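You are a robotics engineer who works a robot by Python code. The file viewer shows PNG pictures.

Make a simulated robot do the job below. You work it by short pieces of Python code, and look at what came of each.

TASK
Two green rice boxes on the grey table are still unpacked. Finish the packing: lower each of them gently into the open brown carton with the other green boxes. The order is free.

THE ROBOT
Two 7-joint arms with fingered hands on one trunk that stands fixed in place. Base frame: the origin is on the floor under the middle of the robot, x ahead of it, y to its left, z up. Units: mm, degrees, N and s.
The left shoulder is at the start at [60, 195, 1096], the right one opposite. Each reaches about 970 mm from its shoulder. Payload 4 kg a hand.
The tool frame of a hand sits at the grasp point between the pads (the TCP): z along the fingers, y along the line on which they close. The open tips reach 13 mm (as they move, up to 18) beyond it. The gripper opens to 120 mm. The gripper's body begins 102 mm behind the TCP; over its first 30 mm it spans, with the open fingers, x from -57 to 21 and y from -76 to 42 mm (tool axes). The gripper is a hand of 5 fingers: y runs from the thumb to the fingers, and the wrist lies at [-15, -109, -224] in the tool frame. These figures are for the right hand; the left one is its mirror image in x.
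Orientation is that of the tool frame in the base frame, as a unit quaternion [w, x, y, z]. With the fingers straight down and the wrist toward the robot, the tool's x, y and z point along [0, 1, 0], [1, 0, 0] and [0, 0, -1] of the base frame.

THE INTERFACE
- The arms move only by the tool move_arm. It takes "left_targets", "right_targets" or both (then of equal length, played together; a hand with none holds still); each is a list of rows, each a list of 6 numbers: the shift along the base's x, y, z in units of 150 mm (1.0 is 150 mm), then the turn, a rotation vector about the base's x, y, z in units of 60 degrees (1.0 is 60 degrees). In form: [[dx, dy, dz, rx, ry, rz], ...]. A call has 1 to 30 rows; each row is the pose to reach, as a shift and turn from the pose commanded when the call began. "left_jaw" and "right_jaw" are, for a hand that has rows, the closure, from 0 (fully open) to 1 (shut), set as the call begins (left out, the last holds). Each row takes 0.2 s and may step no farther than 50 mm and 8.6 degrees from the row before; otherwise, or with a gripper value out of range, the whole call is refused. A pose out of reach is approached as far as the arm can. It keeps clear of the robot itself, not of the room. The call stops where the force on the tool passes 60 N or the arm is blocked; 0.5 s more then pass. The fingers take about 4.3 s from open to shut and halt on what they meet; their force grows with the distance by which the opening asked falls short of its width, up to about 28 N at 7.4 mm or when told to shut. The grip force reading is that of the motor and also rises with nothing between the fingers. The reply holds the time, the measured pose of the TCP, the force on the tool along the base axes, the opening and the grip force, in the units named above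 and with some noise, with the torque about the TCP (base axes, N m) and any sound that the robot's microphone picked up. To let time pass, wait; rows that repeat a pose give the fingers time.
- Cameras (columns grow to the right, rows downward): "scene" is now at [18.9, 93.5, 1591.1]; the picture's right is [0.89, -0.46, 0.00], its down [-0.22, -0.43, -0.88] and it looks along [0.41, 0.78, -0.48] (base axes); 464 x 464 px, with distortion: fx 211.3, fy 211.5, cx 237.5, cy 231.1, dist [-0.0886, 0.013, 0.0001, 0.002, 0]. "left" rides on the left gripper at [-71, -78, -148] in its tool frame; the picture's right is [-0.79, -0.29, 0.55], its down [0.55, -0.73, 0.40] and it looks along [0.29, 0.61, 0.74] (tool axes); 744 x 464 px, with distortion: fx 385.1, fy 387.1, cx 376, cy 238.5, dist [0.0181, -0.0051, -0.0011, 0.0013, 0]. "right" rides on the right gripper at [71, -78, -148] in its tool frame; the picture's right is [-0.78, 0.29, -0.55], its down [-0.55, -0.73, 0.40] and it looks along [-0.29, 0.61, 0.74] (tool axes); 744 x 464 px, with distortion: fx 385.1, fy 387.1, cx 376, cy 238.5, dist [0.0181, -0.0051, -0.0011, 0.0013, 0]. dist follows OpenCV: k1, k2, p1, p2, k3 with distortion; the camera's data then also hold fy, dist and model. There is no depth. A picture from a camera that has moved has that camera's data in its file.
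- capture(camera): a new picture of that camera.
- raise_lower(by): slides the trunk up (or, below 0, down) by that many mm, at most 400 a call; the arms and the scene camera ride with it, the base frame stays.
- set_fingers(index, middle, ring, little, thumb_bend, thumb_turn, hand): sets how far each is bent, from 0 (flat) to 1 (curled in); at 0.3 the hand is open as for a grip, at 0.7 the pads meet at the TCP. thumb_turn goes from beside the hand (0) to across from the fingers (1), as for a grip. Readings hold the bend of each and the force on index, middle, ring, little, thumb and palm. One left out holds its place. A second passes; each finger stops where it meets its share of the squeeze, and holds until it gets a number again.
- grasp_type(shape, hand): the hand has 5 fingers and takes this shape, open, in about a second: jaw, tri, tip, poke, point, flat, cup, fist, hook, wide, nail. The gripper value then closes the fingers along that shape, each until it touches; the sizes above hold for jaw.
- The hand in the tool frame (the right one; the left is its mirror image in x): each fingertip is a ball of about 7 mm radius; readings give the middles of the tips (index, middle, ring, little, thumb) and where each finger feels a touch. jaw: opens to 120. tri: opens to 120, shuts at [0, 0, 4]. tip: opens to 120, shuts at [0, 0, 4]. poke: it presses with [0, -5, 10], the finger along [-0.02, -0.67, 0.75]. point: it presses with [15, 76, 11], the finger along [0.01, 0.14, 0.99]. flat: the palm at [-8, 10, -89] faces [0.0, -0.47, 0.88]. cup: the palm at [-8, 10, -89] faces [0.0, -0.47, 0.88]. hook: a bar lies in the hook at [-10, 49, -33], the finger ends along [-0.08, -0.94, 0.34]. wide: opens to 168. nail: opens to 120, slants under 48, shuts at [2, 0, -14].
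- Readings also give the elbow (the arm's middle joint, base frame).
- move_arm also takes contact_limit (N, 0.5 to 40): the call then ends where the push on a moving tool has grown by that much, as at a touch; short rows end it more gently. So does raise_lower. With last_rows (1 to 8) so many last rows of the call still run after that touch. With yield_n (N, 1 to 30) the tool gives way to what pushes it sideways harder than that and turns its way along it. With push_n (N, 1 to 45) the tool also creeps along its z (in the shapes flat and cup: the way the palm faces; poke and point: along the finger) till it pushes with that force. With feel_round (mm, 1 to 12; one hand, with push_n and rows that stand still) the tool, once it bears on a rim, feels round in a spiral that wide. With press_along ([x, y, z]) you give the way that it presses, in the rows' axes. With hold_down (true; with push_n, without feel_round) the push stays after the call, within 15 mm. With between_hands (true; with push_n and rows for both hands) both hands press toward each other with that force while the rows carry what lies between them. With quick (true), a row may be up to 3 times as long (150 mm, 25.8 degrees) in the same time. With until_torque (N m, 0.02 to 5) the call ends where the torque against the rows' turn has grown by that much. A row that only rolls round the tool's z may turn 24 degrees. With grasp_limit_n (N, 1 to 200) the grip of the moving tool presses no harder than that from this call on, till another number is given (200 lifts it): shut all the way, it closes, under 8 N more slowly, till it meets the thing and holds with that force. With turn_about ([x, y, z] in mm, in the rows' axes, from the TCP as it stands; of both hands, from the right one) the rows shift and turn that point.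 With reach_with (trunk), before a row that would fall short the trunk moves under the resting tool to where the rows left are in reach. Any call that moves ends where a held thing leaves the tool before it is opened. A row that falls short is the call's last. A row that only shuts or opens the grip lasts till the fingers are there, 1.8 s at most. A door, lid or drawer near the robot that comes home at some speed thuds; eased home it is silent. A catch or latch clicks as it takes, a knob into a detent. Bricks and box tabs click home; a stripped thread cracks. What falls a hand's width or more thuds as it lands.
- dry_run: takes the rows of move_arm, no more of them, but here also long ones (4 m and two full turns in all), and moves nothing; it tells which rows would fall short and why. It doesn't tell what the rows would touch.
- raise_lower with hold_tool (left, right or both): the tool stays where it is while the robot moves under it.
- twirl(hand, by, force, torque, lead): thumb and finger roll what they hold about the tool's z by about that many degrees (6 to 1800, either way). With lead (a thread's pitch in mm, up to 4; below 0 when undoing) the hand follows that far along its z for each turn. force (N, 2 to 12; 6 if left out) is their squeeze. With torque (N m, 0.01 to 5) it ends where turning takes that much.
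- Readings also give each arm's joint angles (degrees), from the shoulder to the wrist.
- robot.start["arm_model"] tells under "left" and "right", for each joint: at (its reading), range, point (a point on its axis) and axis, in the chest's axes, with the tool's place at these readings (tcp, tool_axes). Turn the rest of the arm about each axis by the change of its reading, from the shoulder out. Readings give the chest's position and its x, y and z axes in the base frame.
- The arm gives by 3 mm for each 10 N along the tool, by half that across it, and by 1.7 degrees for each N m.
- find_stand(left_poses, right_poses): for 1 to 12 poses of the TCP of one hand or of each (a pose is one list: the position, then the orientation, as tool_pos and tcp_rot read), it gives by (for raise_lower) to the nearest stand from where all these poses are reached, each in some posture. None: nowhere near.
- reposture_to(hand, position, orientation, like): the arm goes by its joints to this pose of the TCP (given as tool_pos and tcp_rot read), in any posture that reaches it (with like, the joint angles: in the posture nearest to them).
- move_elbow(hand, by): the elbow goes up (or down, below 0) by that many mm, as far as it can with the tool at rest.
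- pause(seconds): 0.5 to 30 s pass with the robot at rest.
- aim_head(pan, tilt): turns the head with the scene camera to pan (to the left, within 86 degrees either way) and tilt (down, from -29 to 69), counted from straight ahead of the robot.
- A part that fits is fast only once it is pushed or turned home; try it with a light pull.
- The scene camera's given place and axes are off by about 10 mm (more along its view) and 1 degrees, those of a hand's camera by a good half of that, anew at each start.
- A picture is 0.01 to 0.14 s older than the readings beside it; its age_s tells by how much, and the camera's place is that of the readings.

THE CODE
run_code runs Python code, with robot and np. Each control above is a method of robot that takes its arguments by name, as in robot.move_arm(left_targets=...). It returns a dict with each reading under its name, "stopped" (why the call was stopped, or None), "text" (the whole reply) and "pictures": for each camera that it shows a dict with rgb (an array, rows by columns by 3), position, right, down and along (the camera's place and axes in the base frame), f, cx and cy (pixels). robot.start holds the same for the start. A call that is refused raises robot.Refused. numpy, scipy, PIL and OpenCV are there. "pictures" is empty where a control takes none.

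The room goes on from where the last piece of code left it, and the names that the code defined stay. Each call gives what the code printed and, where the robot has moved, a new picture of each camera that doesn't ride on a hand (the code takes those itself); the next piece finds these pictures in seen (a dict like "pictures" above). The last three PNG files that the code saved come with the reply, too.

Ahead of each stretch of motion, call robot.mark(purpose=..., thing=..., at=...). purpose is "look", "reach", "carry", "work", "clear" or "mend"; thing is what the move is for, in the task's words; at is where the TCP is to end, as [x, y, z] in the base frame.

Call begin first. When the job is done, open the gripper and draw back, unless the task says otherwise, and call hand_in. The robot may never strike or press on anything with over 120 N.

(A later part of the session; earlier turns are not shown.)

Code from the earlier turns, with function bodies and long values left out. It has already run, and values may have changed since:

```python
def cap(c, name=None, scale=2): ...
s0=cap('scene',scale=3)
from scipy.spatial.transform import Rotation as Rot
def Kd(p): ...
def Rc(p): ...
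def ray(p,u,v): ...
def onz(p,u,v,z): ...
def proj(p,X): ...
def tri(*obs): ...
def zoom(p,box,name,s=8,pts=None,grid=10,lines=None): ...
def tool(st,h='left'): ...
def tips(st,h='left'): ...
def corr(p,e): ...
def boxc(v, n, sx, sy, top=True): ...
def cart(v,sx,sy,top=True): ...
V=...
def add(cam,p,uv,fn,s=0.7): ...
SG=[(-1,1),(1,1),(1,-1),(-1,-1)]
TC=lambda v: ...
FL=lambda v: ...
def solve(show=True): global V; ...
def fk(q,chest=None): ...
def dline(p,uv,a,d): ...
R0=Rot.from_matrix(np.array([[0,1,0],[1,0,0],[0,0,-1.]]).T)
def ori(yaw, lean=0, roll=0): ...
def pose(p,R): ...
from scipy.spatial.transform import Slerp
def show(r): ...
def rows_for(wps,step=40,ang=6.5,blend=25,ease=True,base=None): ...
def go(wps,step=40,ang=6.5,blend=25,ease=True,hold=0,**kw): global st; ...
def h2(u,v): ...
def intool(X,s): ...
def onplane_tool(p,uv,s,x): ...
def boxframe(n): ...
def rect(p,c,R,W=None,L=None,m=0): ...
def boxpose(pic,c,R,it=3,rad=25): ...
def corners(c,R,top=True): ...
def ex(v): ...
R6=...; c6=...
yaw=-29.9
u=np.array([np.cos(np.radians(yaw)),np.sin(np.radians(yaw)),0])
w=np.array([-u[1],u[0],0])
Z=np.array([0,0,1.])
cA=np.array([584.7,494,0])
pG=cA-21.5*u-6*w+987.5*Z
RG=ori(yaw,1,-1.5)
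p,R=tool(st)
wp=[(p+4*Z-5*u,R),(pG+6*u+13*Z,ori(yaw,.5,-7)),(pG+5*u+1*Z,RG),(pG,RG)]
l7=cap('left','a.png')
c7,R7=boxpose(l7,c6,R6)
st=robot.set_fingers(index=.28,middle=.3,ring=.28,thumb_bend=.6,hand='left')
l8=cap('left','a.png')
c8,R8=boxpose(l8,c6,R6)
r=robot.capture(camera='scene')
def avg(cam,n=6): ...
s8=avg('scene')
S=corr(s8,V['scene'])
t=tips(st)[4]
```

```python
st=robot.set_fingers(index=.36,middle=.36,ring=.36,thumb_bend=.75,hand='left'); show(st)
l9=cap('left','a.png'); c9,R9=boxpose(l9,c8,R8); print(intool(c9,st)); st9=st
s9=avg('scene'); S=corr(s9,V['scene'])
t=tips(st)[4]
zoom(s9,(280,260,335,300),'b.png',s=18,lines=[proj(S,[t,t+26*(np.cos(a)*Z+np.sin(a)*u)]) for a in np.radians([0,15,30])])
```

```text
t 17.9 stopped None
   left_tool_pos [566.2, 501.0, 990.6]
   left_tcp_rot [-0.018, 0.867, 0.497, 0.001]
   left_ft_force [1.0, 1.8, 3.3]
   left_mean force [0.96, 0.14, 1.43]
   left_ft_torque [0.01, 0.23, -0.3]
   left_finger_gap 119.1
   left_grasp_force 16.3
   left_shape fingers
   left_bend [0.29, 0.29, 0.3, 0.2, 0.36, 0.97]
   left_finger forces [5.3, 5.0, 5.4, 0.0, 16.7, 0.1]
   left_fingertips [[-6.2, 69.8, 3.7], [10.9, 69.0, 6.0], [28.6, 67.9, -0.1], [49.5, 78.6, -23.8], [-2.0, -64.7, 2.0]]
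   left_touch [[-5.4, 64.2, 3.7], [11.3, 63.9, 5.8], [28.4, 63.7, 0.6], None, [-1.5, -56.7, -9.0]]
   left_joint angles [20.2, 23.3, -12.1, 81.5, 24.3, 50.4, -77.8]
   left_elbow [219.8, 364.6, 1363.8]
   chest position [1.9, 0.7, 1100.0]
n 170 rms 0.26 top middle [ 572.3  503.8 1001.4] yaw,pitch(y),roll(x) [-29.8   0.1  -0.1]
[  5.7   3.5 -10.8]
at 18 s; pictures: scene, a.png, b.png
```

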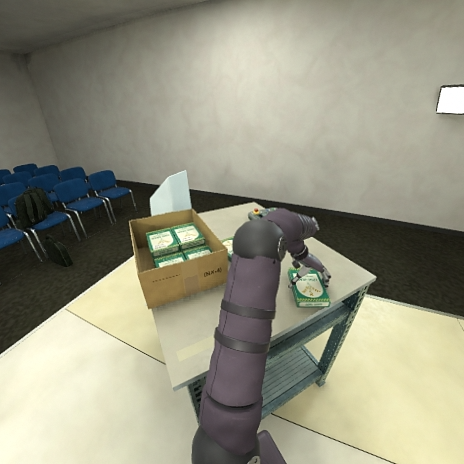

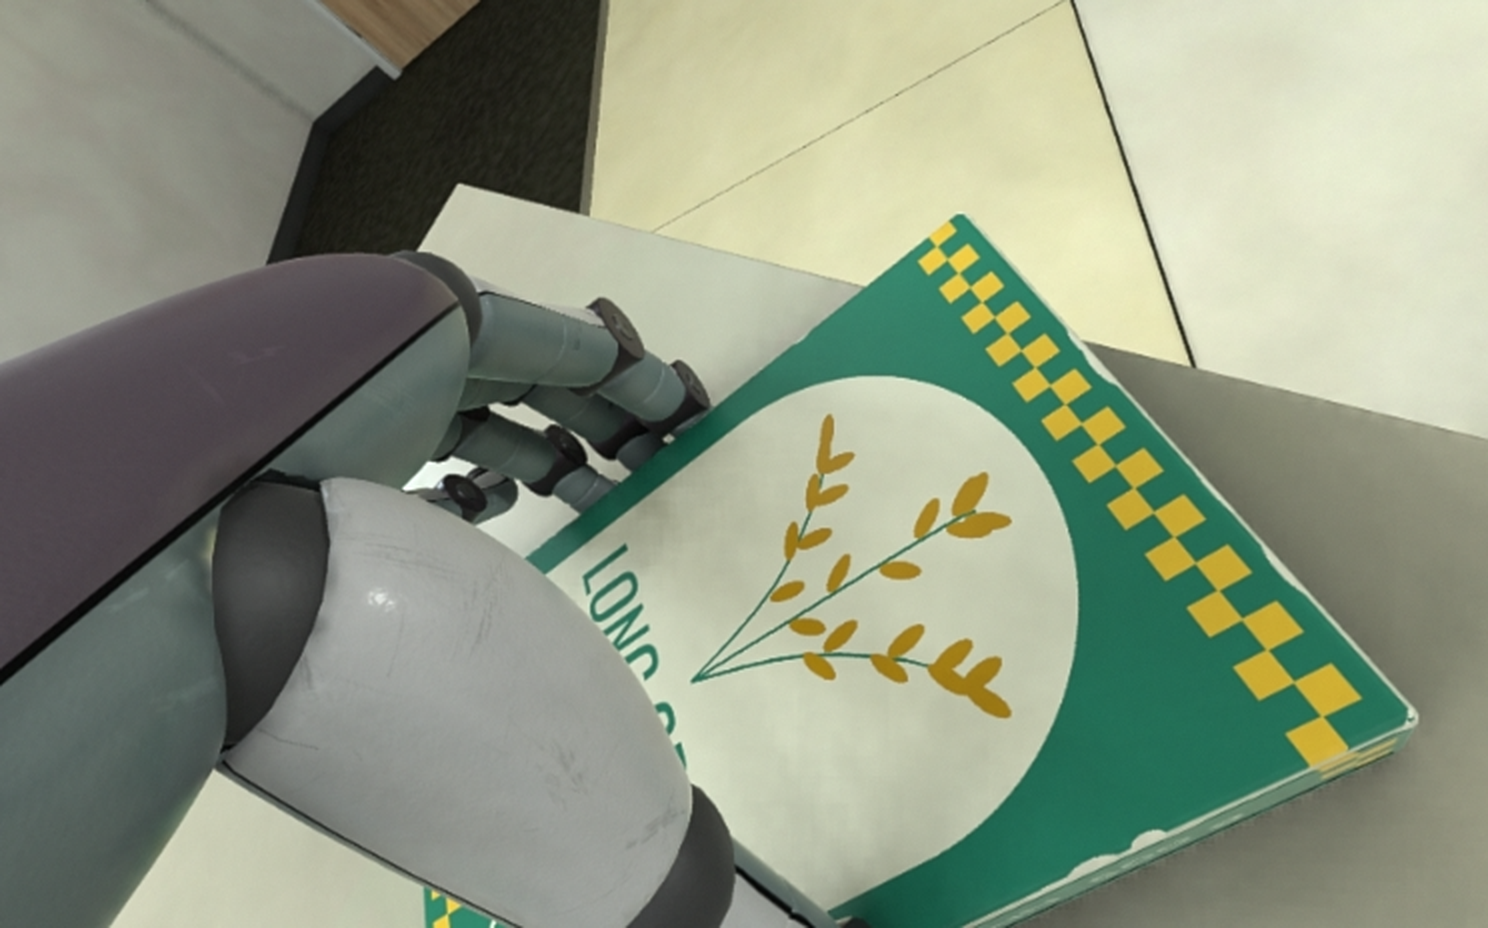

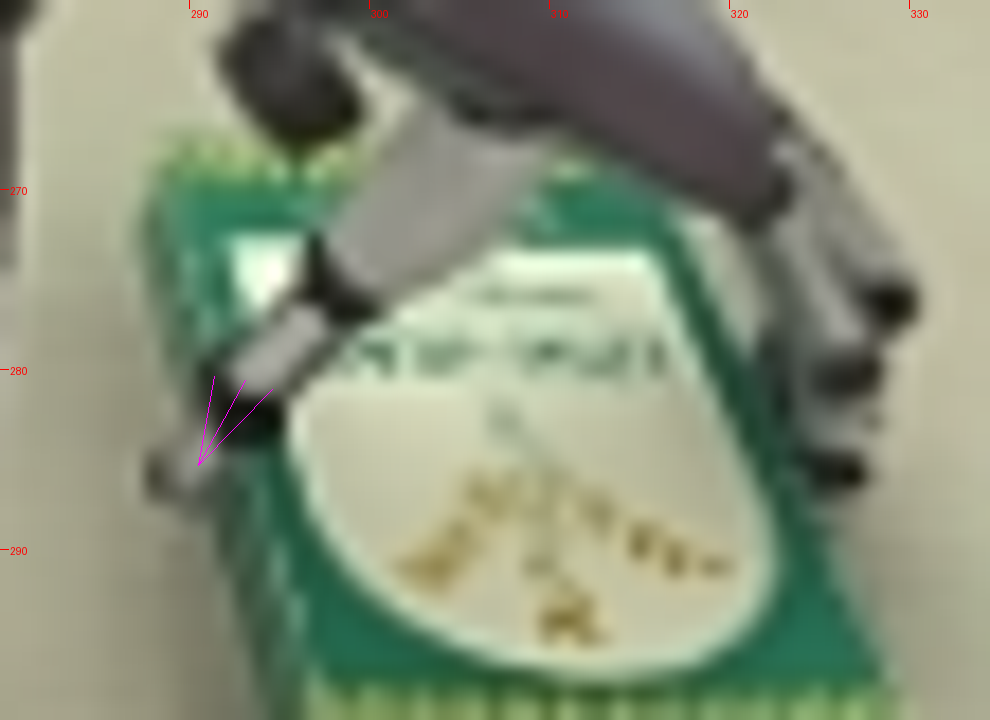

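```python
robot.mark(purpose='carry',thing='green rice box into the brown carton',at=[210,800,1054])
p,R=tool(st)
go([(p+[0,0,16],R)],step=7)
l10=cap('left','a.png'); st10=st; c10,R10=boxpose(l10,c9+[0,0,12],R9); print(intool(c10,st))
s9=avg('scene'); S=corr(s9,V['scene'])
t=tips(st)[4]
zoom(s9,(280,255,335,310),'b.png',s=16,lines=[proj(S,[t,t+26*(np.cos(a)*Z+np.sin(a)*u)]) for a in np.radians([0,15,30])])
```

```text
t 19.6 stopped None
   left_tool_pos [564.0, 499.5, 1006.1]
   left_tcp_rot [-0.018, 0.866, 0.499, 0.002]
   left_ft_force [2.8, 0.9, 4.0]
   left_ft_torque [0.17, 0.27, -0.19]
   left_finger_gap 115.0
   left_grasp_force 11.9
   left_shape fingers
   left_bend [0.29, 0.29, 0.32, 0.2, 0.33, 0.95]
   left_finger forces [5.4, 4.6, 2.8, 0.0, 12.5, 0.0]
   left_fingertips [[-6.8, 69.7, 5.2], [10.6, 68.1, 5.6], [27.7, 64.8, 0.5], [49.5, 78.6, -23.8], [-6.8, -61.2, 3.7]]
   left_touch [[-7.1, 64.3, 4.2], [11.9, 63.5, 7.3], [26.5, 62.2, 2.7], None, [-6.0, -56.8, 6.0]]
   left_joint angles [19.1, 21.9, -12.4, 81.5, 23.2, 51.2, -76.0]
   left_elbow [214.8, 358.9, 1369.8]
   chest position [1.9, 0.6, 1100.0]
n 186 rms 0.27 top middle [ 569.6  499.2 1000.1] yaw,pitch(y),roll(x) [-26.2   0.2  -0.1]
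[2.5 5.2 5.9]
at 20 s; pictures: scene, a.png, b.png
```

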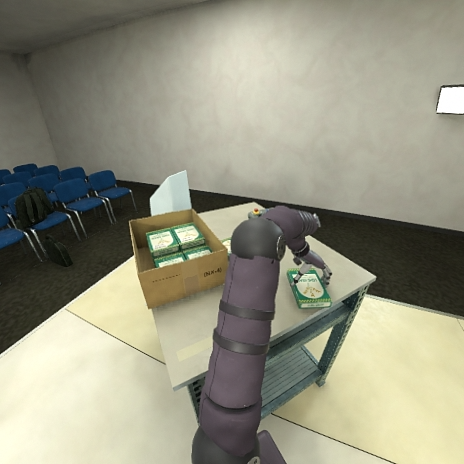

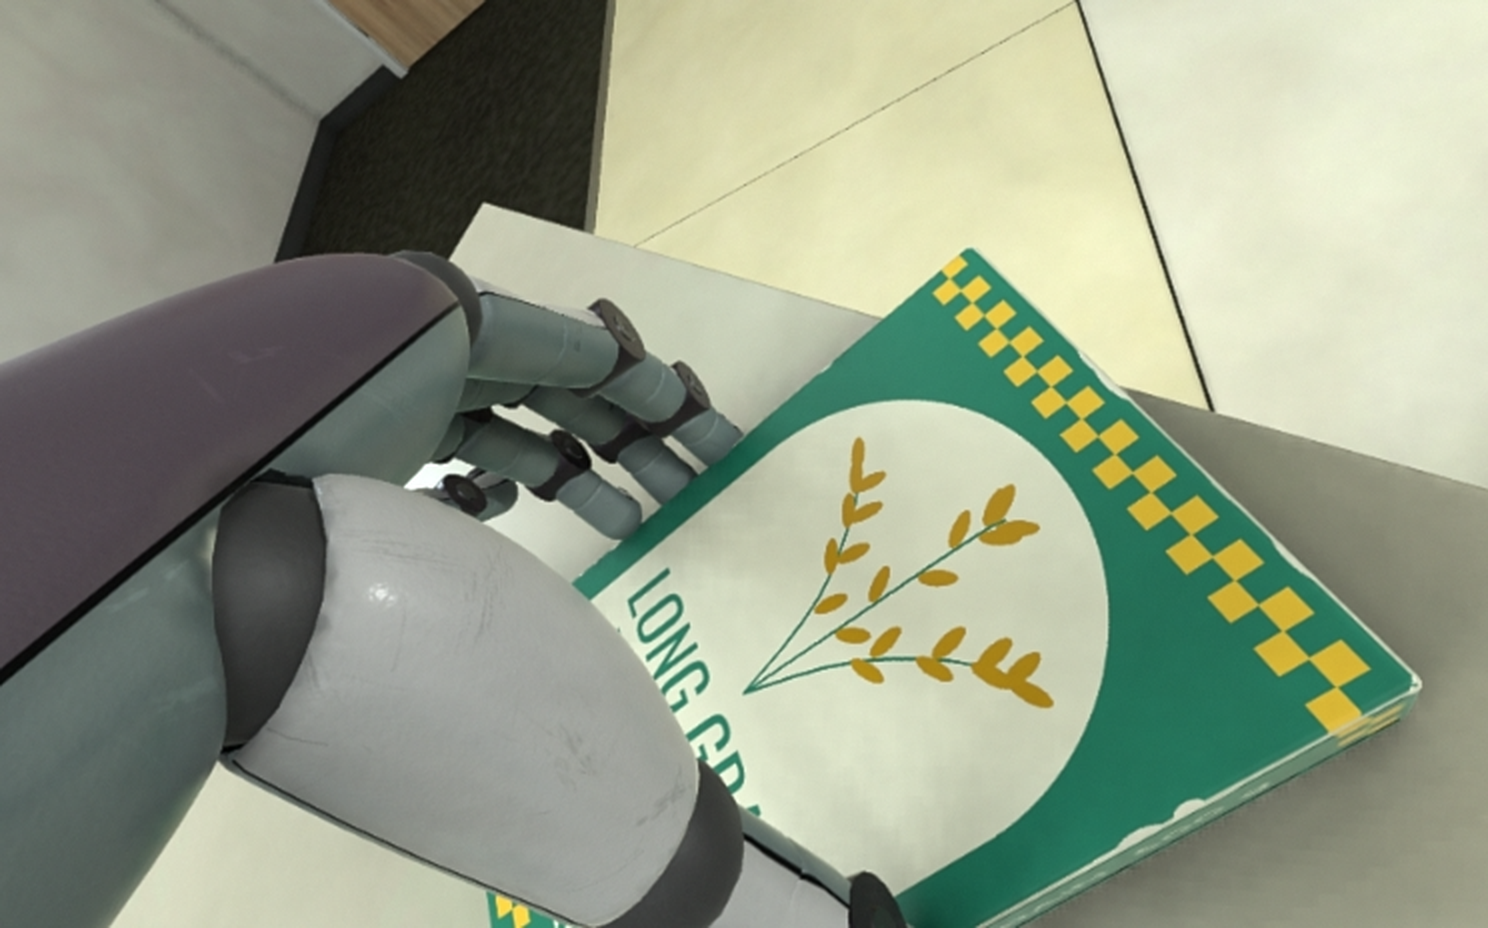

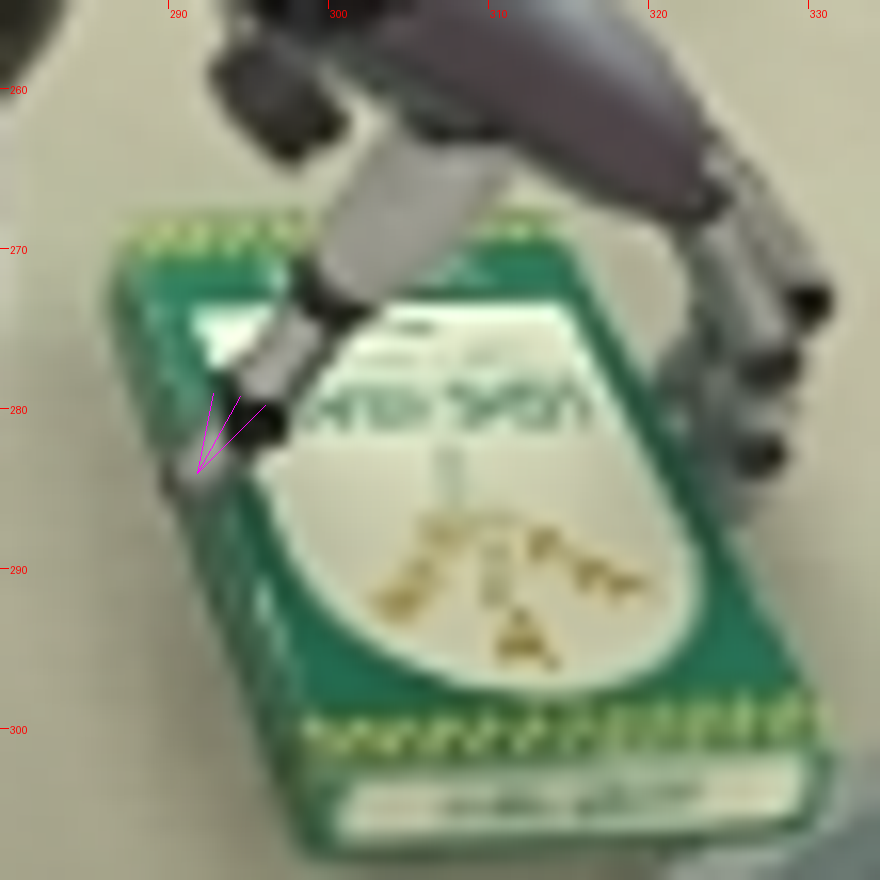

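```python
p,R=tool(st)
cA=p+R.apply([2.5,3.7,5.9]); cA[2]=0
yaw=-26.2; u=np.array([np.cos(np.radians(yaw)),np.sin(np.radians(yaw)),0]); w=np.array([-u[1],u[0],0])
pG=cA-15*u-4*w+985*Z; RG=ori(yaw,0,-.5)
robot.mark(purpose='mend',thing='green rice box, new grip',at=pG.round().tolist())
st=robot.set_fingers(index=.215,middle=.235,ring=.225,thumb_bend=.33,thumb_turn=1,hand='left'); show(st)
go([(pG+3*u+17*Z,RG),(pG,RG)],step=10,ang=3,blend=6)
l11=cap('left','a.png'); c11,R11=boxpose(l11,c10,R10); print(intool(c11,st))
```

```text
t 21.1 stopped None
   left_tool_pos [563.7, 498.9, 1003.6]
   left_tcp_rot [-0.016, 0.865, 0.501, 0.002]
   left_ft_force [0.2, 0.1, 0.5]
   left_mean force [-0.04, 0.47, 1.02]
   left_ft_torque [-0.01, 0.02, 0.0]
   left_finger_gap 135.6
   left_grasp_force 0.1
   left_shape fingers
   left_bend [0.21, 0.23, 0.22, 0.2, 0.37, 1.0]
   left_finger forces [0.1, 0.0, 0.0, 0.1, 0.0, 0.1]
   left_fingertips [[-6.4, 83.8, 0.5], [10.7, 82.9, 4.6], [29.0, 82.3, -2.6], [48.9, 78.3, -23.8], [7.2, -65.7, 0.7]]
   left_joint angles [19.4, 21.9, -12.3, 81.8, 23.7, 51.0, -76.3]
   left_elbow [211.7, 360.9, 1367.0]
   chest position [1.9, 0.7, 1100.0]
t 23.0 stopped None
   left_tool_pos [552.7, 501.7, 985.2]
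   left_tcp_rot [-0.004, 0.85, 0.526, -0.001]
   left_ft_force [0.1, 0.1, 0.1]
   left_ft_torque [0.0, -0.02, 0.0]
   left_finger_gap 132.5
   left_grasp_force 0.4
   left_shape fingers
   left_bend [0.21, 0.23, 0.22, 0.19, 0.34, 1.0]
   left_finger forces [0.8, 0.2, 0.1, 0.1, 0.0, 0.1]
   left_fingertips [[-7.1, 84.0, -0.9], [10.5, 83.3, 4.7], [29.0, 82.3, -2.6], [48.9, 78.3, -23.8], [6.9, -62.1, 3.5]]
   left_touch [[-7.8, 75.3, -16.1], None, None, None, None]
   left_joint angles [21.4, 21.6, -12.3, 84.6, 26.7, 48.1, -77.5]
   left_elbow [210.9, 367.0, 1367.8]
   chest position [1.9, 0.7, 1100.0]
n 175 rms 0.22 top middle [ 569.6  500.1 1000.2] yaw,pitch(y),roll(x) [-26.2   0.   -0.2]
[  6.2  15.7 -15.1]
at 23 s; pictures: scene, a.png
```

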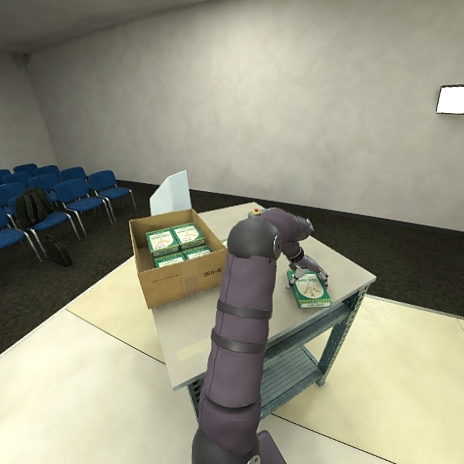

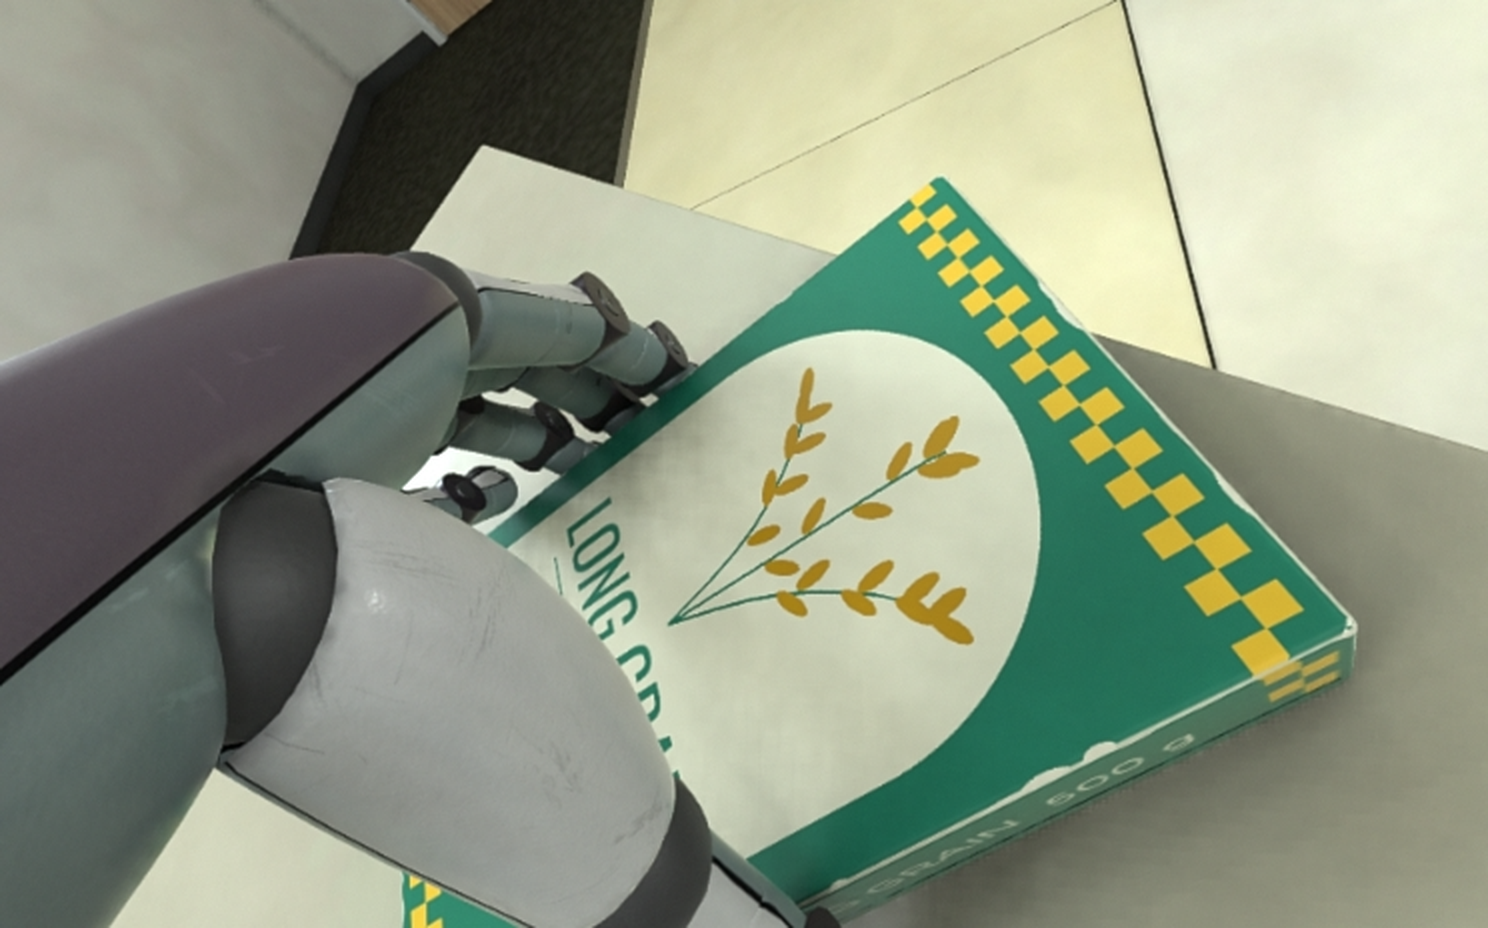

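```python
def thumbview(name='b.png'):
    s=avg('scene'); S=corr(s,V['scene']); t=tips(st)[4]; q=proj(S,t)[0].round().astype(int)
    zoom(s,(q[0]-14,q[1]-28,q[0]+46,q[1]+20),name,s=16,lines=[proj(S,[t,t+26*(np.cos(a)*Z+np.sin(a)*u)]) for a in np.radians([0,15,30])])
st=robot.set_fingers(thumb_bend=1,hand='left'); show(st)
l12=cap('left','a.png'); c12,R12=boxpose(l12,c11,R11); print(intool(c12,st)); thumbview()
```

```text
t 24.5 stopped None
   left_tool_pos [552.6, 501.5, 984.7]
   left_tcp_rot [-0.006, 0.851, 0.525, -0.004]
   left_ft_force [1.2, 1.0, 0.0]
   left_mean force [0.02, 0.79, 0.16]
   left_ft_torque [0.14, 0.19, -0.1]
   left_finger_gap 117.6
   left_grasp_force 20.3
   left_shape fingers
   left_bend [0.2, 0.22, 0.21, 0.19, 0.4, 0.99]
   left_finger forces [8.2, 6.4, 6.1, 0.1, 20.0, 0.1]
   left_fingertips [[-7.6, 85.8, -3.3], [11.5, 83.7, 3.1], [28.7, 84.0, -3.1], [48.9, 78.3, -23.8], [2.0, -46.1, 5.9]]
   left_touch [[-7.4, 78.9, -17.7], [10.7, 79.4, 2.4], [29.9, 79.1, -6.7], None, [1.7, -40.3, 4.1]]
   left_joint angles [21.1, 21.7, -12.5, 84.6, 26.1, 48.2, -77.1]
   left_elbow [211.8, 364.7, 1369.1]
   chest position [2.1, 0.9, 1100.0]
n 155 rms 0.24 top middle [ 573.1  496.2 1002.2] yaw,pitch(y),roll(x) [-25.3   0.1  -0.1]
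[  4.5  20.4 -17.8]
at 24 s; pictures: scene, a.png, b.png
```

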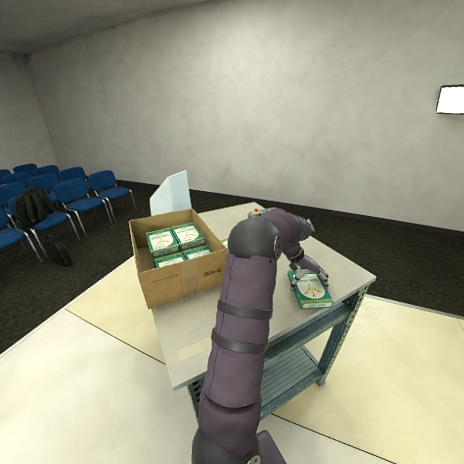

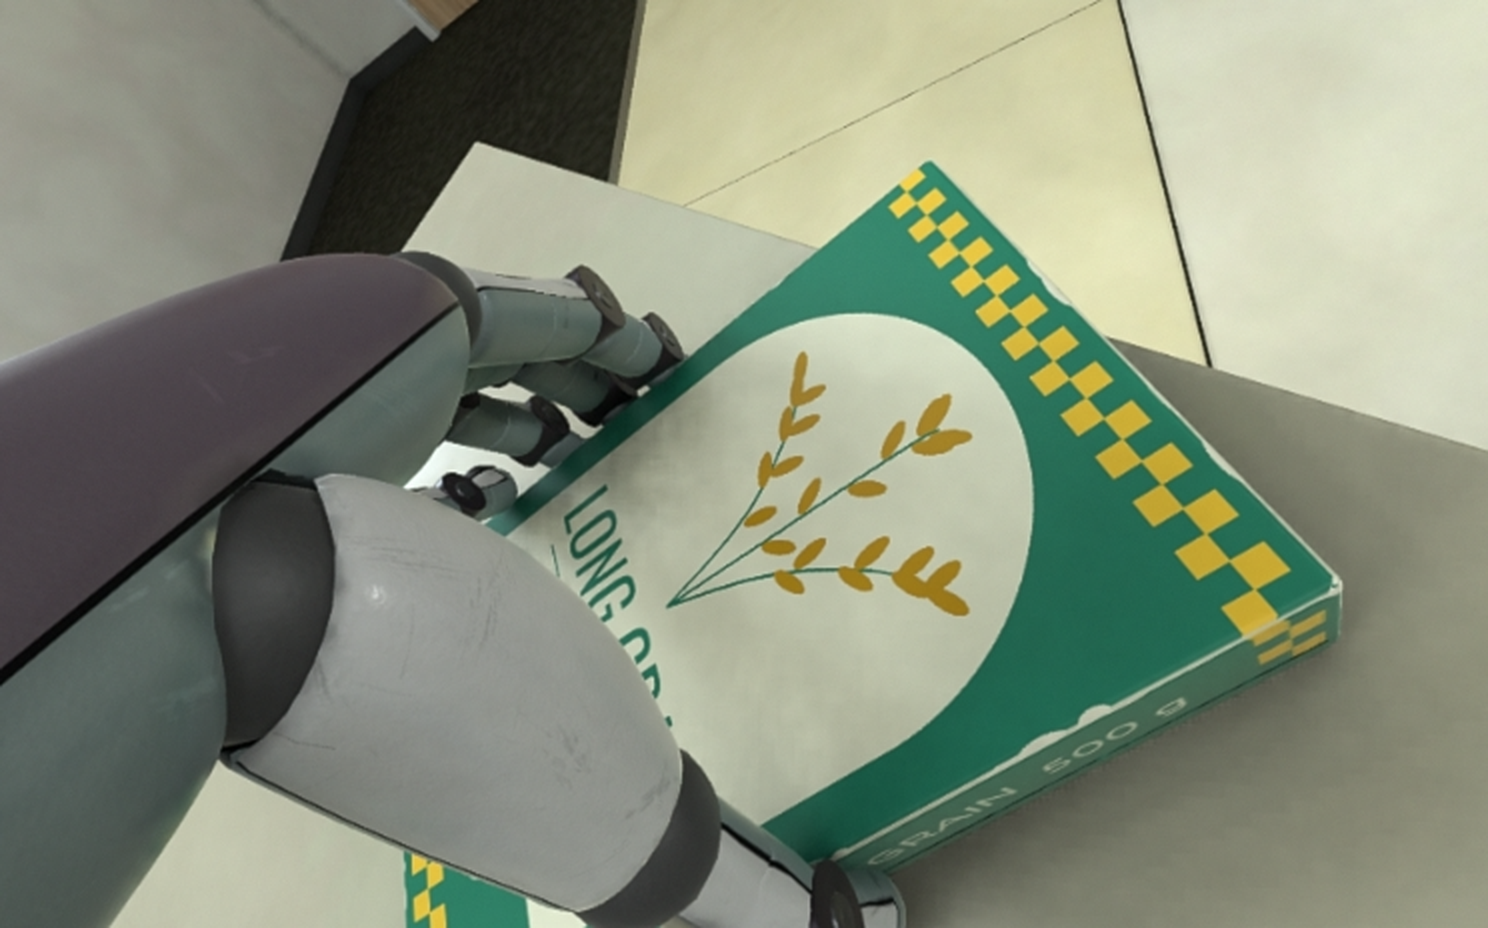

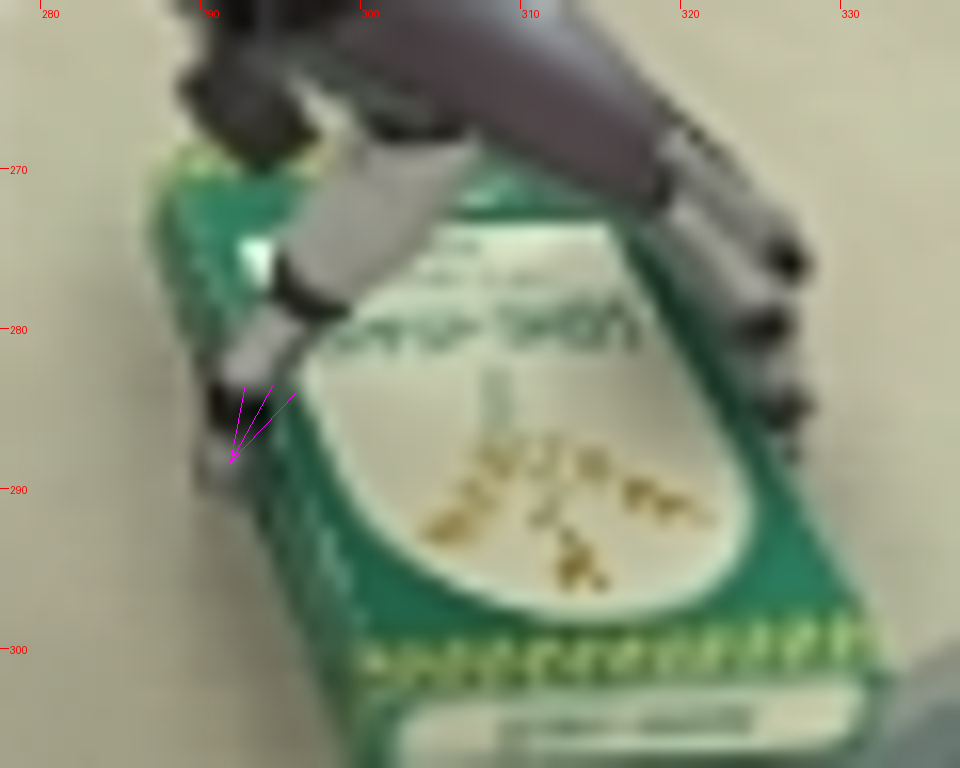

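```python
robot.mark(purpose='carry',thing='green rice box into the brown carton',at=[200,800,1050])
p,R=tool(st)
go([(p+[0,0,18],R)],step=7)
l13=cap('left','a.png'); st13=st; c13,R13=boxpose(l13,c12+[0,0,15],R12); print(intool(c13,st)); thumbview()
```

```text
t 26.0 stopped None
   left_tool_pos [553.0, 505.3, 1002.6]
   left_tcp_rot [-0.005, 0.85, 0.526, -0.004]
   left_ft_force [-0.2, -0.4, -6.0]
   left_ft_torque [0.02, 0.12, 0.01]
   left_finger_gap 117.6
   left_grasp_force 21.1
   left_shape fingers
   left_bend [0.2, 0.22, 0.22, 0.19, 0.38, 0.99]
   left_finger forces [8.5, 6.5, 6.0, 0.0, 21.2, 0.1]
   left_fingertips [[-7.6, 85.8, -3.3], [11.5, 83.7, 3.1], [28.5, 83.2, -3.6], [48.9, 78.3, -23.8], [-0.1, -45.8, 5.5]]
   left_touch [[-7.9, 78.8, -17.3], [10.5, 78.4, 2.4], [29.5, 79.1, -7.1], None, [-0.2, -41.2, 2.2]]
   left_joint angles [20.5, 20.4, -12.6, 83.5, 25.1, 49.9, -75.3]
   left_elbow [204.5, 361.7, 1372.8]
   chest position [2.2, 1.0, 1100.0]
n 162 rms 0.28 top middle [ 573.3  498.4 1019.4] yaw,pitch(y),roll(x) [-24.4  -0.5  -0.4]
[  2.8  21.  -17.1]
at 26 s; pictures: scene, a.png, b.png
```

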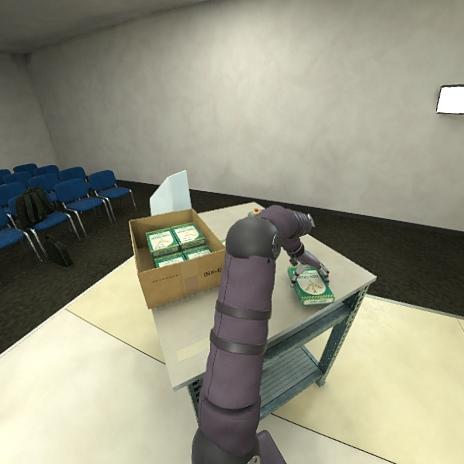

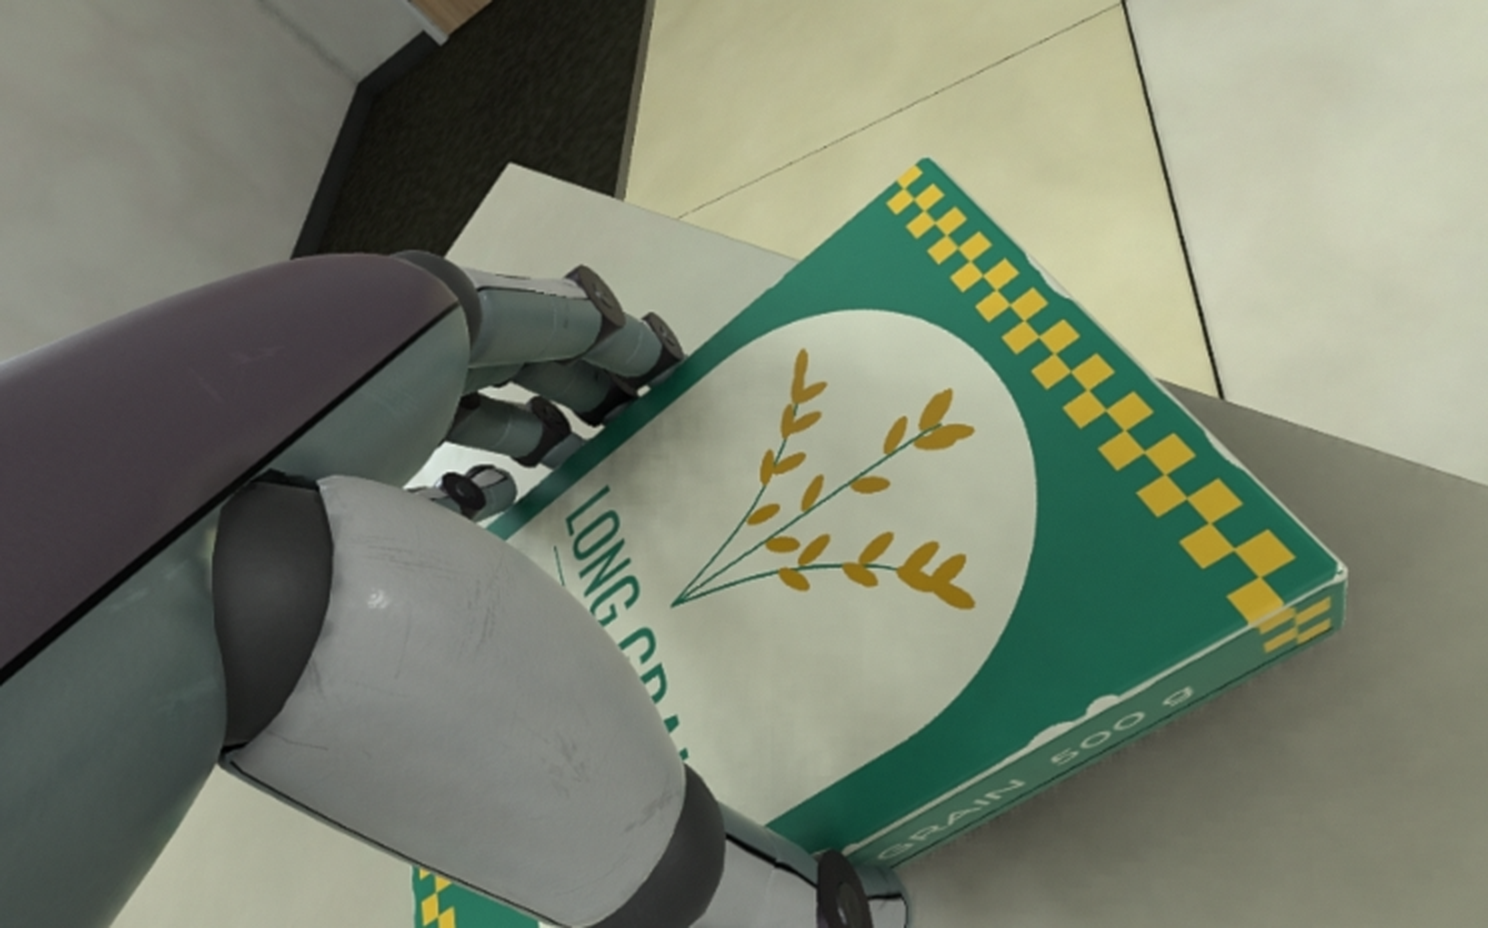

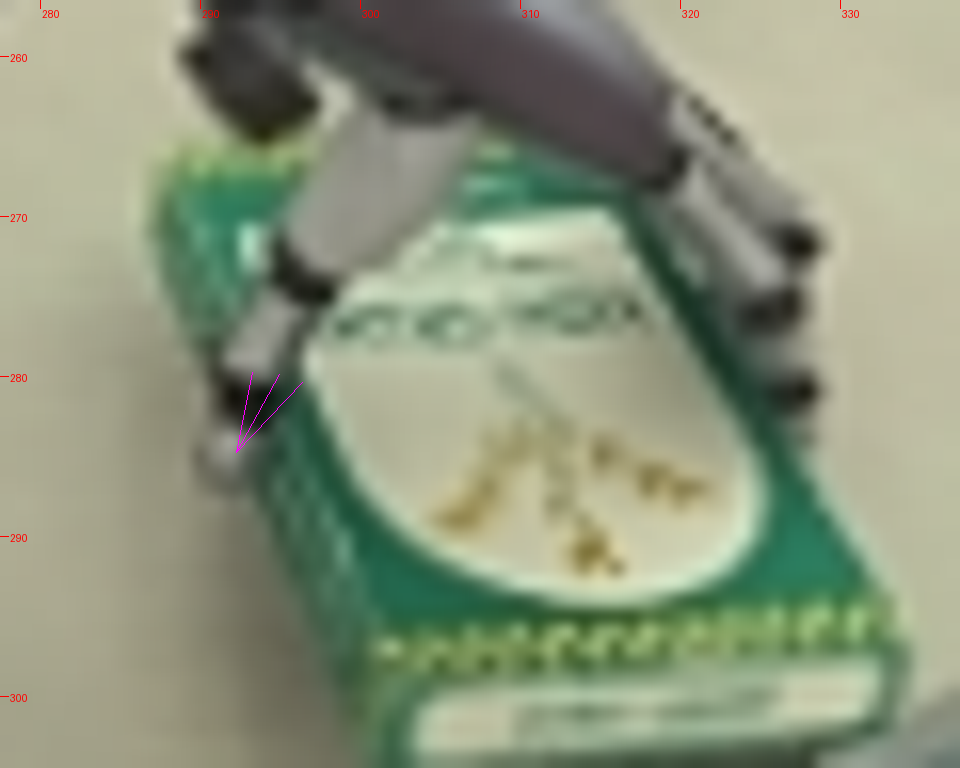

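```python
S=corr(s0,V['scene']); zt=V['zt'][0]; H=V['dim'][2]
print(np.array([onz(S,*q,zt+4+3*H) for q in [(145.7,233),(169.5,227.3),(178.3,244.7),(151.3,252),(170.5,227),(192,222),(204.7,237.7),(179.5,244.3)]]))
print(np.array([onz(S,*q,zt+4+2*H) for q in [(154,258.7),(181.5,251.3),(183,251),(207,244.5)]]))
print(np.array([cart(V,*g) for g in SG]))
p,R=tool(st)
cb=intool(c13,st); Rb=R.inv()*R13
Rt=Rb.inv()
print((Rt*R0.inv()).as_euler('ZYX',degrees=True))
pT=np.array([218,801,zt+4+3*H])-Rt.apply(cb); print(pT)
mid=Slerp([0,1],Rot.concatenate([R,Rt]))
wp=[(p+[-40,15,50],mid(.1)),(np.array([330,570,1185]),mid(.7)),(np.array([pT[0],pT[1],1180]),Rt)]
print(robot.dry_run(left_targets=rows_for(wp+[(pT,Rt)],step=35))['text'])
```

```text
[[  52.6 1087.6 1067.5]
 [ 172.4 1092.5 1067.5]
 [ 170.7  907.9 1067.5]
 [  51.9  904.3 1067.5]
 [ 177.8 1093.4 1067.5]
 [ 295.1 1097.1 1067.5]
 [ 297.8  910.8 1067.5]
 [ 176.4  908.7 1067.5]]
[[  56.2  895.9 1036.3]
 [ 178.3  896.6 1036.3]
 [ 185.1  895.8 1036.3]
 [ 301.9  896.7 1036.3]]
[[  -9.9 1129.8 1134.4]
 [ 312.  1128.7 1134.4]
 [ 310.5  691.6 1134.4]
 [ -11.4  692.7 1134.4]]
[-2.1  1.3  0.3]
[ 196.5  799.1 1050.9]
every row is in reach
left fingertips at the last pose, as now bent (base frame): [[282.0, 788.0, 1053.0], [281.0, 806.0, 1047.0], [280.0, 824.0, 1053.0], [276.0, 844.0, 1075.0], [150.0, 799.0, 1046.0]]
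at 26 s; pictures: scene
```

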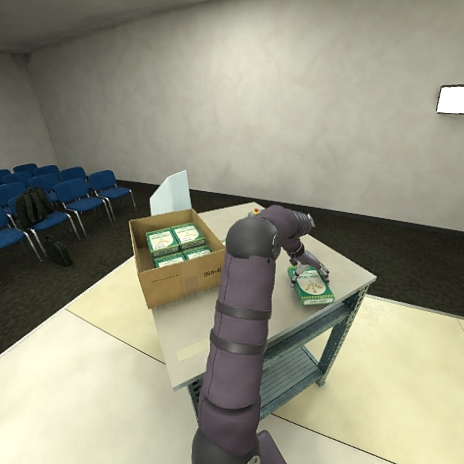

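```python
robot.mark(purpose='carry',thing='green rice box into the brown carton',at=pT.round().tolist())
go(wp,step=28,blend=60)
def held(name='a.png'):
    global cb,Rb
    l=cap('left',name); p,R=tool(st); c,Rr=boxpose(l,p+R.apply(cb),R*Rb); cb=intool(c,st); Rb=R.inv()*Rr; print('in tool',cb); return l,c,Rr
l14,c14,R14=held(); st14=st
s14=avg('scene'); zoom(s14,(100,140,280,320),'b.png',s=6)
```

```text
t 31.9 stopped None
   left_tool_pos [196.9, 799.9, 1180.6]
   left_tcp_rot [-0.007, 0.72, 0.694, -0.005]
   left_ft_force [0.0, -0.7, -4.9]
   left_ft_torque [0.0, 0.09, 0.05]
   left_finger_gap 117.6
   left_grasp_force 21.1
   left_shape fingers
   left_bend [0.2, 0.22, 0.22, 0.18, 0.38, 0.99]
   left_finger forces [8.5, 6.5, 5.9, 0.0, 21.1, 0.1]
   left_fingertips [[-7.6, 85.8, -3.3], [11.5, 83.7, 3.1], [28.5, 83.2, -3.6], [49.5, 78.9, -23.4], [-0.1, -45.8, 5.5]]
   left_touch [[-7.7, 79.3, -17.5], [10.9, 79.3, 4.4], [28.5, 78.9, -6.5], None, [0.2, -41.3, 2.0]]
   left_joint angles [66.9, 28.8, -36.2, 27.8, 56.7, 102.7, -80.0]
   left_elbow [115.7, 469.9, 1305.8]
   chest position [0.7, 1.2, 1099.9]
n 188 rms 0.32 top middle [ 219.4  802.3 1195.4] yaw,pitch(y),roll(x) [ 0.2 -0.3 -0.2]
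in tool [  3.2  22.1 -15.1]
at 32 s; pictures: scene, a.png, b.png
```

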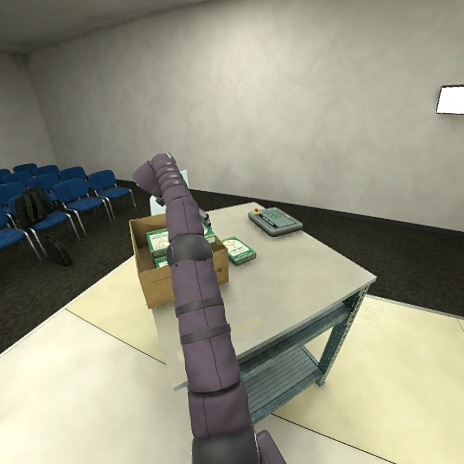

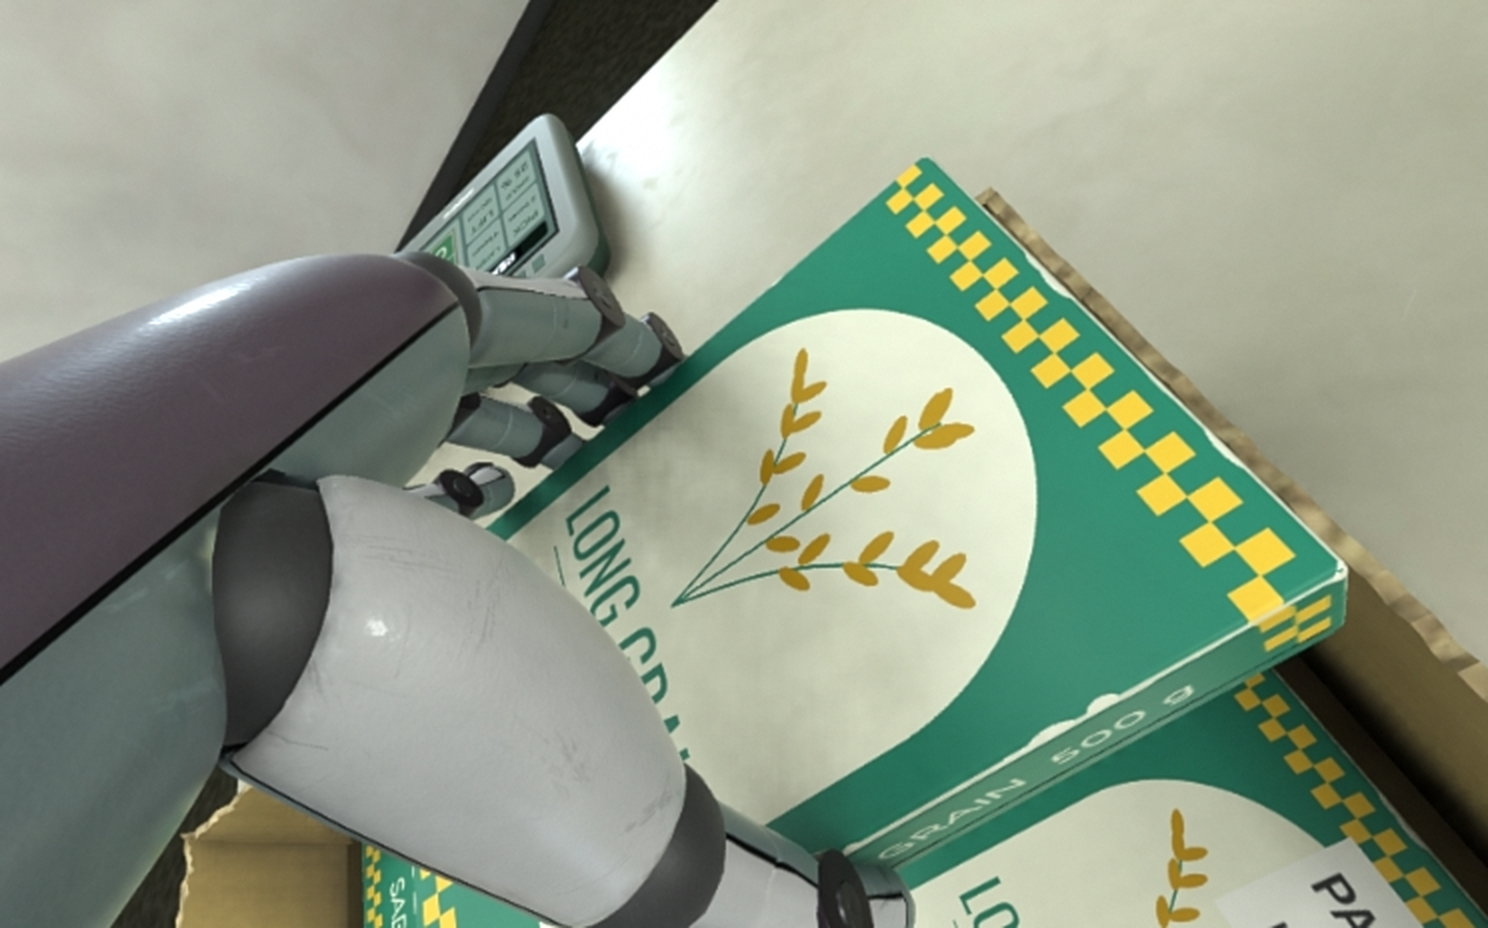

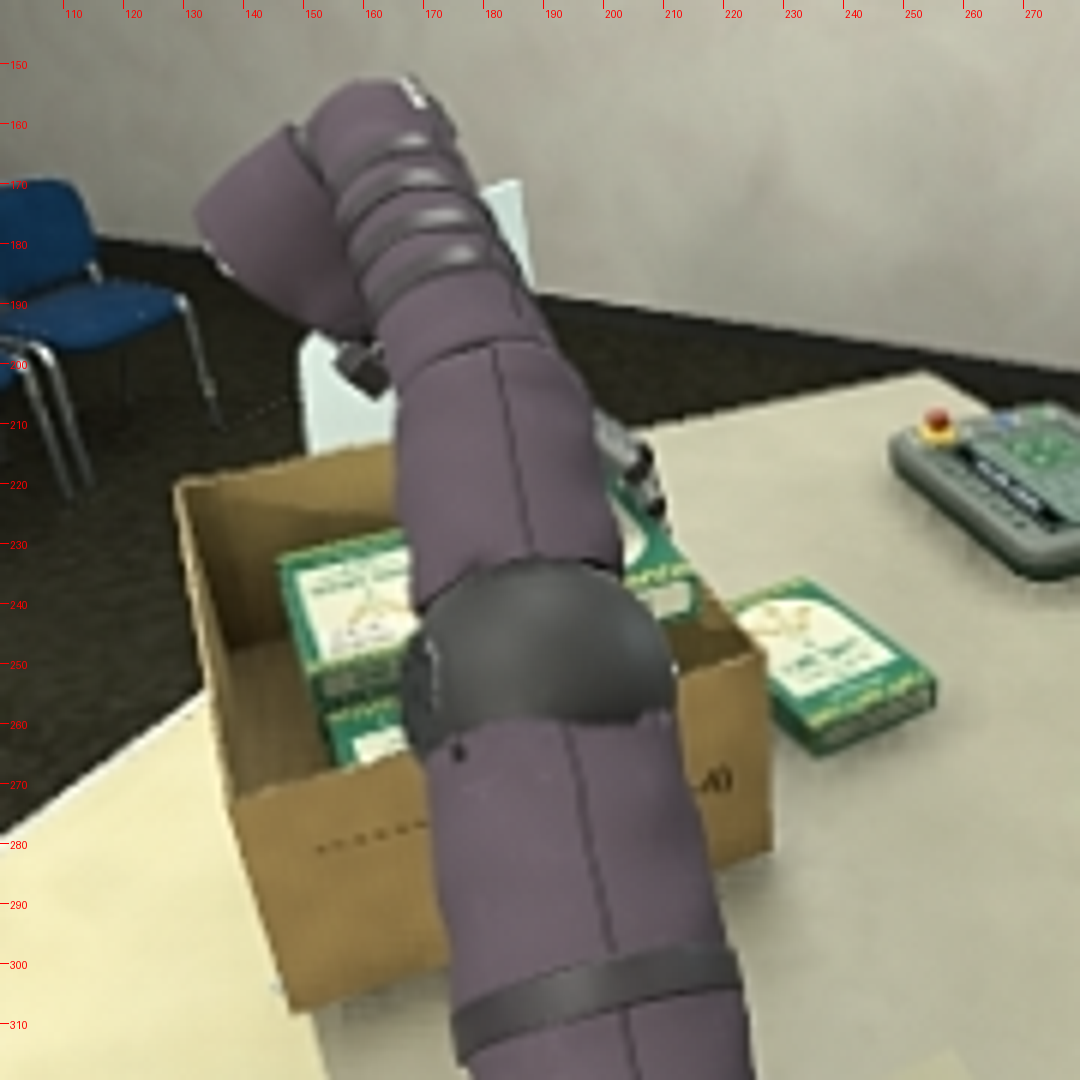

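```python
add('left',l14,h2(990,186),lambda v:cart(v,1,-1,True),1)
K=corners(c14,R14)
zoom(s14,(195,205,235,260),'b.png',s=16,pts=proj(corr(s14,V['scene']),np.r_[K,corners(c14,R14,False),tips(st)[:1]]))
solve(False); print({k:V[k].round(1).tolist() for k in ('C','cdim','B','zt','dim','scene','left')})
L=corr(l14,V['left']); zt=V['zt'][0]; zr=zt+V['cdim'][2]; H=V['dim'][2]
for q in [(990,186),(975,199),(1488,665),(1488,708),(1350,586),(1200,385),(245,785),(190,835),(178,920)]: print(q,onz(L,*h2(*q),zr))
for q in [(1275,670),(1488,908)]: print('low',q,onz(L,*h2(*q),zt+4+2*H))
for q in [(362,845),(363,925)]: print('far',q,onz(L,*h2(*q),zt+4+3*H))
for q in [(418,870),(424,925)]: print('held',q,onz(L,*h2(*q),c14[2]))
try: cl,Rl=boxpose(l14,np.array([117,802,1036.]),Rot.identity())
except Exception as e: print(e)
S=corr(s0,V['scene'])
print(np.array([onz(S,*q,zt+4+3*H) for q in [(145.7,233),(169.5,227.3),(178.3,244.7),(151.3,252),(170.5,227),(192,222),(204.7,237.7),(179.5,244.3)]]))
print(np.array([onz(S,*q,zt+4+2*H) for q in [(154,258.7),(181.5,251.3),(183,251),(207,244.5)]]))
print(K)
```

```text
{'C': [156.3, 906.5, -0.5], 'cdim': [320.2, 430.3, 167.3], 'B': [436.5, 865.2, 6.5], 'zt': [970.7], 'dim': [118.5, 187.6, 30.4], 'scene': [-0.5, 1.2, 0.0, 4.9, 7.9, 10.9], 'left': [0.3, 0.1, 0.5, -1.6, -2.9, 14.2]}
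(990, 186) [ 315.3  689.8 1138. ]
(975, 199) [ 315.1  695.4 1138. ]
(1488, 665) [ 147.9  692.1 1138. ]
(1488, 708) [ 142.4  697.1 1138. ]
(1350, 586) [ 169.2  698.6 1138. ]
(1200, 385) [ 221.5  690.5 1138. ]
(245, 785) [ 317.3 1073.3 1138. ]
(190, 835) [ 314.6 1114.1 1138. ]
(178, 920) [ 279.8 1115.9 1138. ]
low (1275, 670) [ 180.7  709.6 1035.5]
low (1488, 908) [ 112.5  708.6 1035.5]
far (362, 845) [ 304.7 1098.2 1065.9]
far (363, 925) [ 267.4 1098.7 1065.9]
held (418, 870) [ 201.5  893.8 1195.4]
held (424, 925) [ 189.4  893.  1195.4]
n 26 rms 0.12 top middle [ 125.7  804.4 1036.7] yaw,pitch(y),roll(x) [-0.2  1.1  0.9]
[[  60.4 1091.8 1065.9]
 [ 180.  1095.7 1065.9]
 [ 177.2  911.5 1065.9]
 [  58.6  908.7 1065.9]
 [ 185.4 1096.6 1065.9]
 [ 302.5 1099.3 1065.9]
 [ 304.1  913.4 1065.9]
 [ 182.9  912.2 1065.9]]
[[  62.7  899.2 1035.5]
 [ 184.5  899.  1035.5]
 [ 191.2  898.2 1035.5]
 [ 307.7  898.2 1035.5]]
[[ 159.7  895.9 1194.7]
 [ 278.5  896.2 1195.3]
 [ 279.   708.6 1196.1]
 [ 160.3  708.3 1195.5]]
at 32 s; pictures: b.png
```

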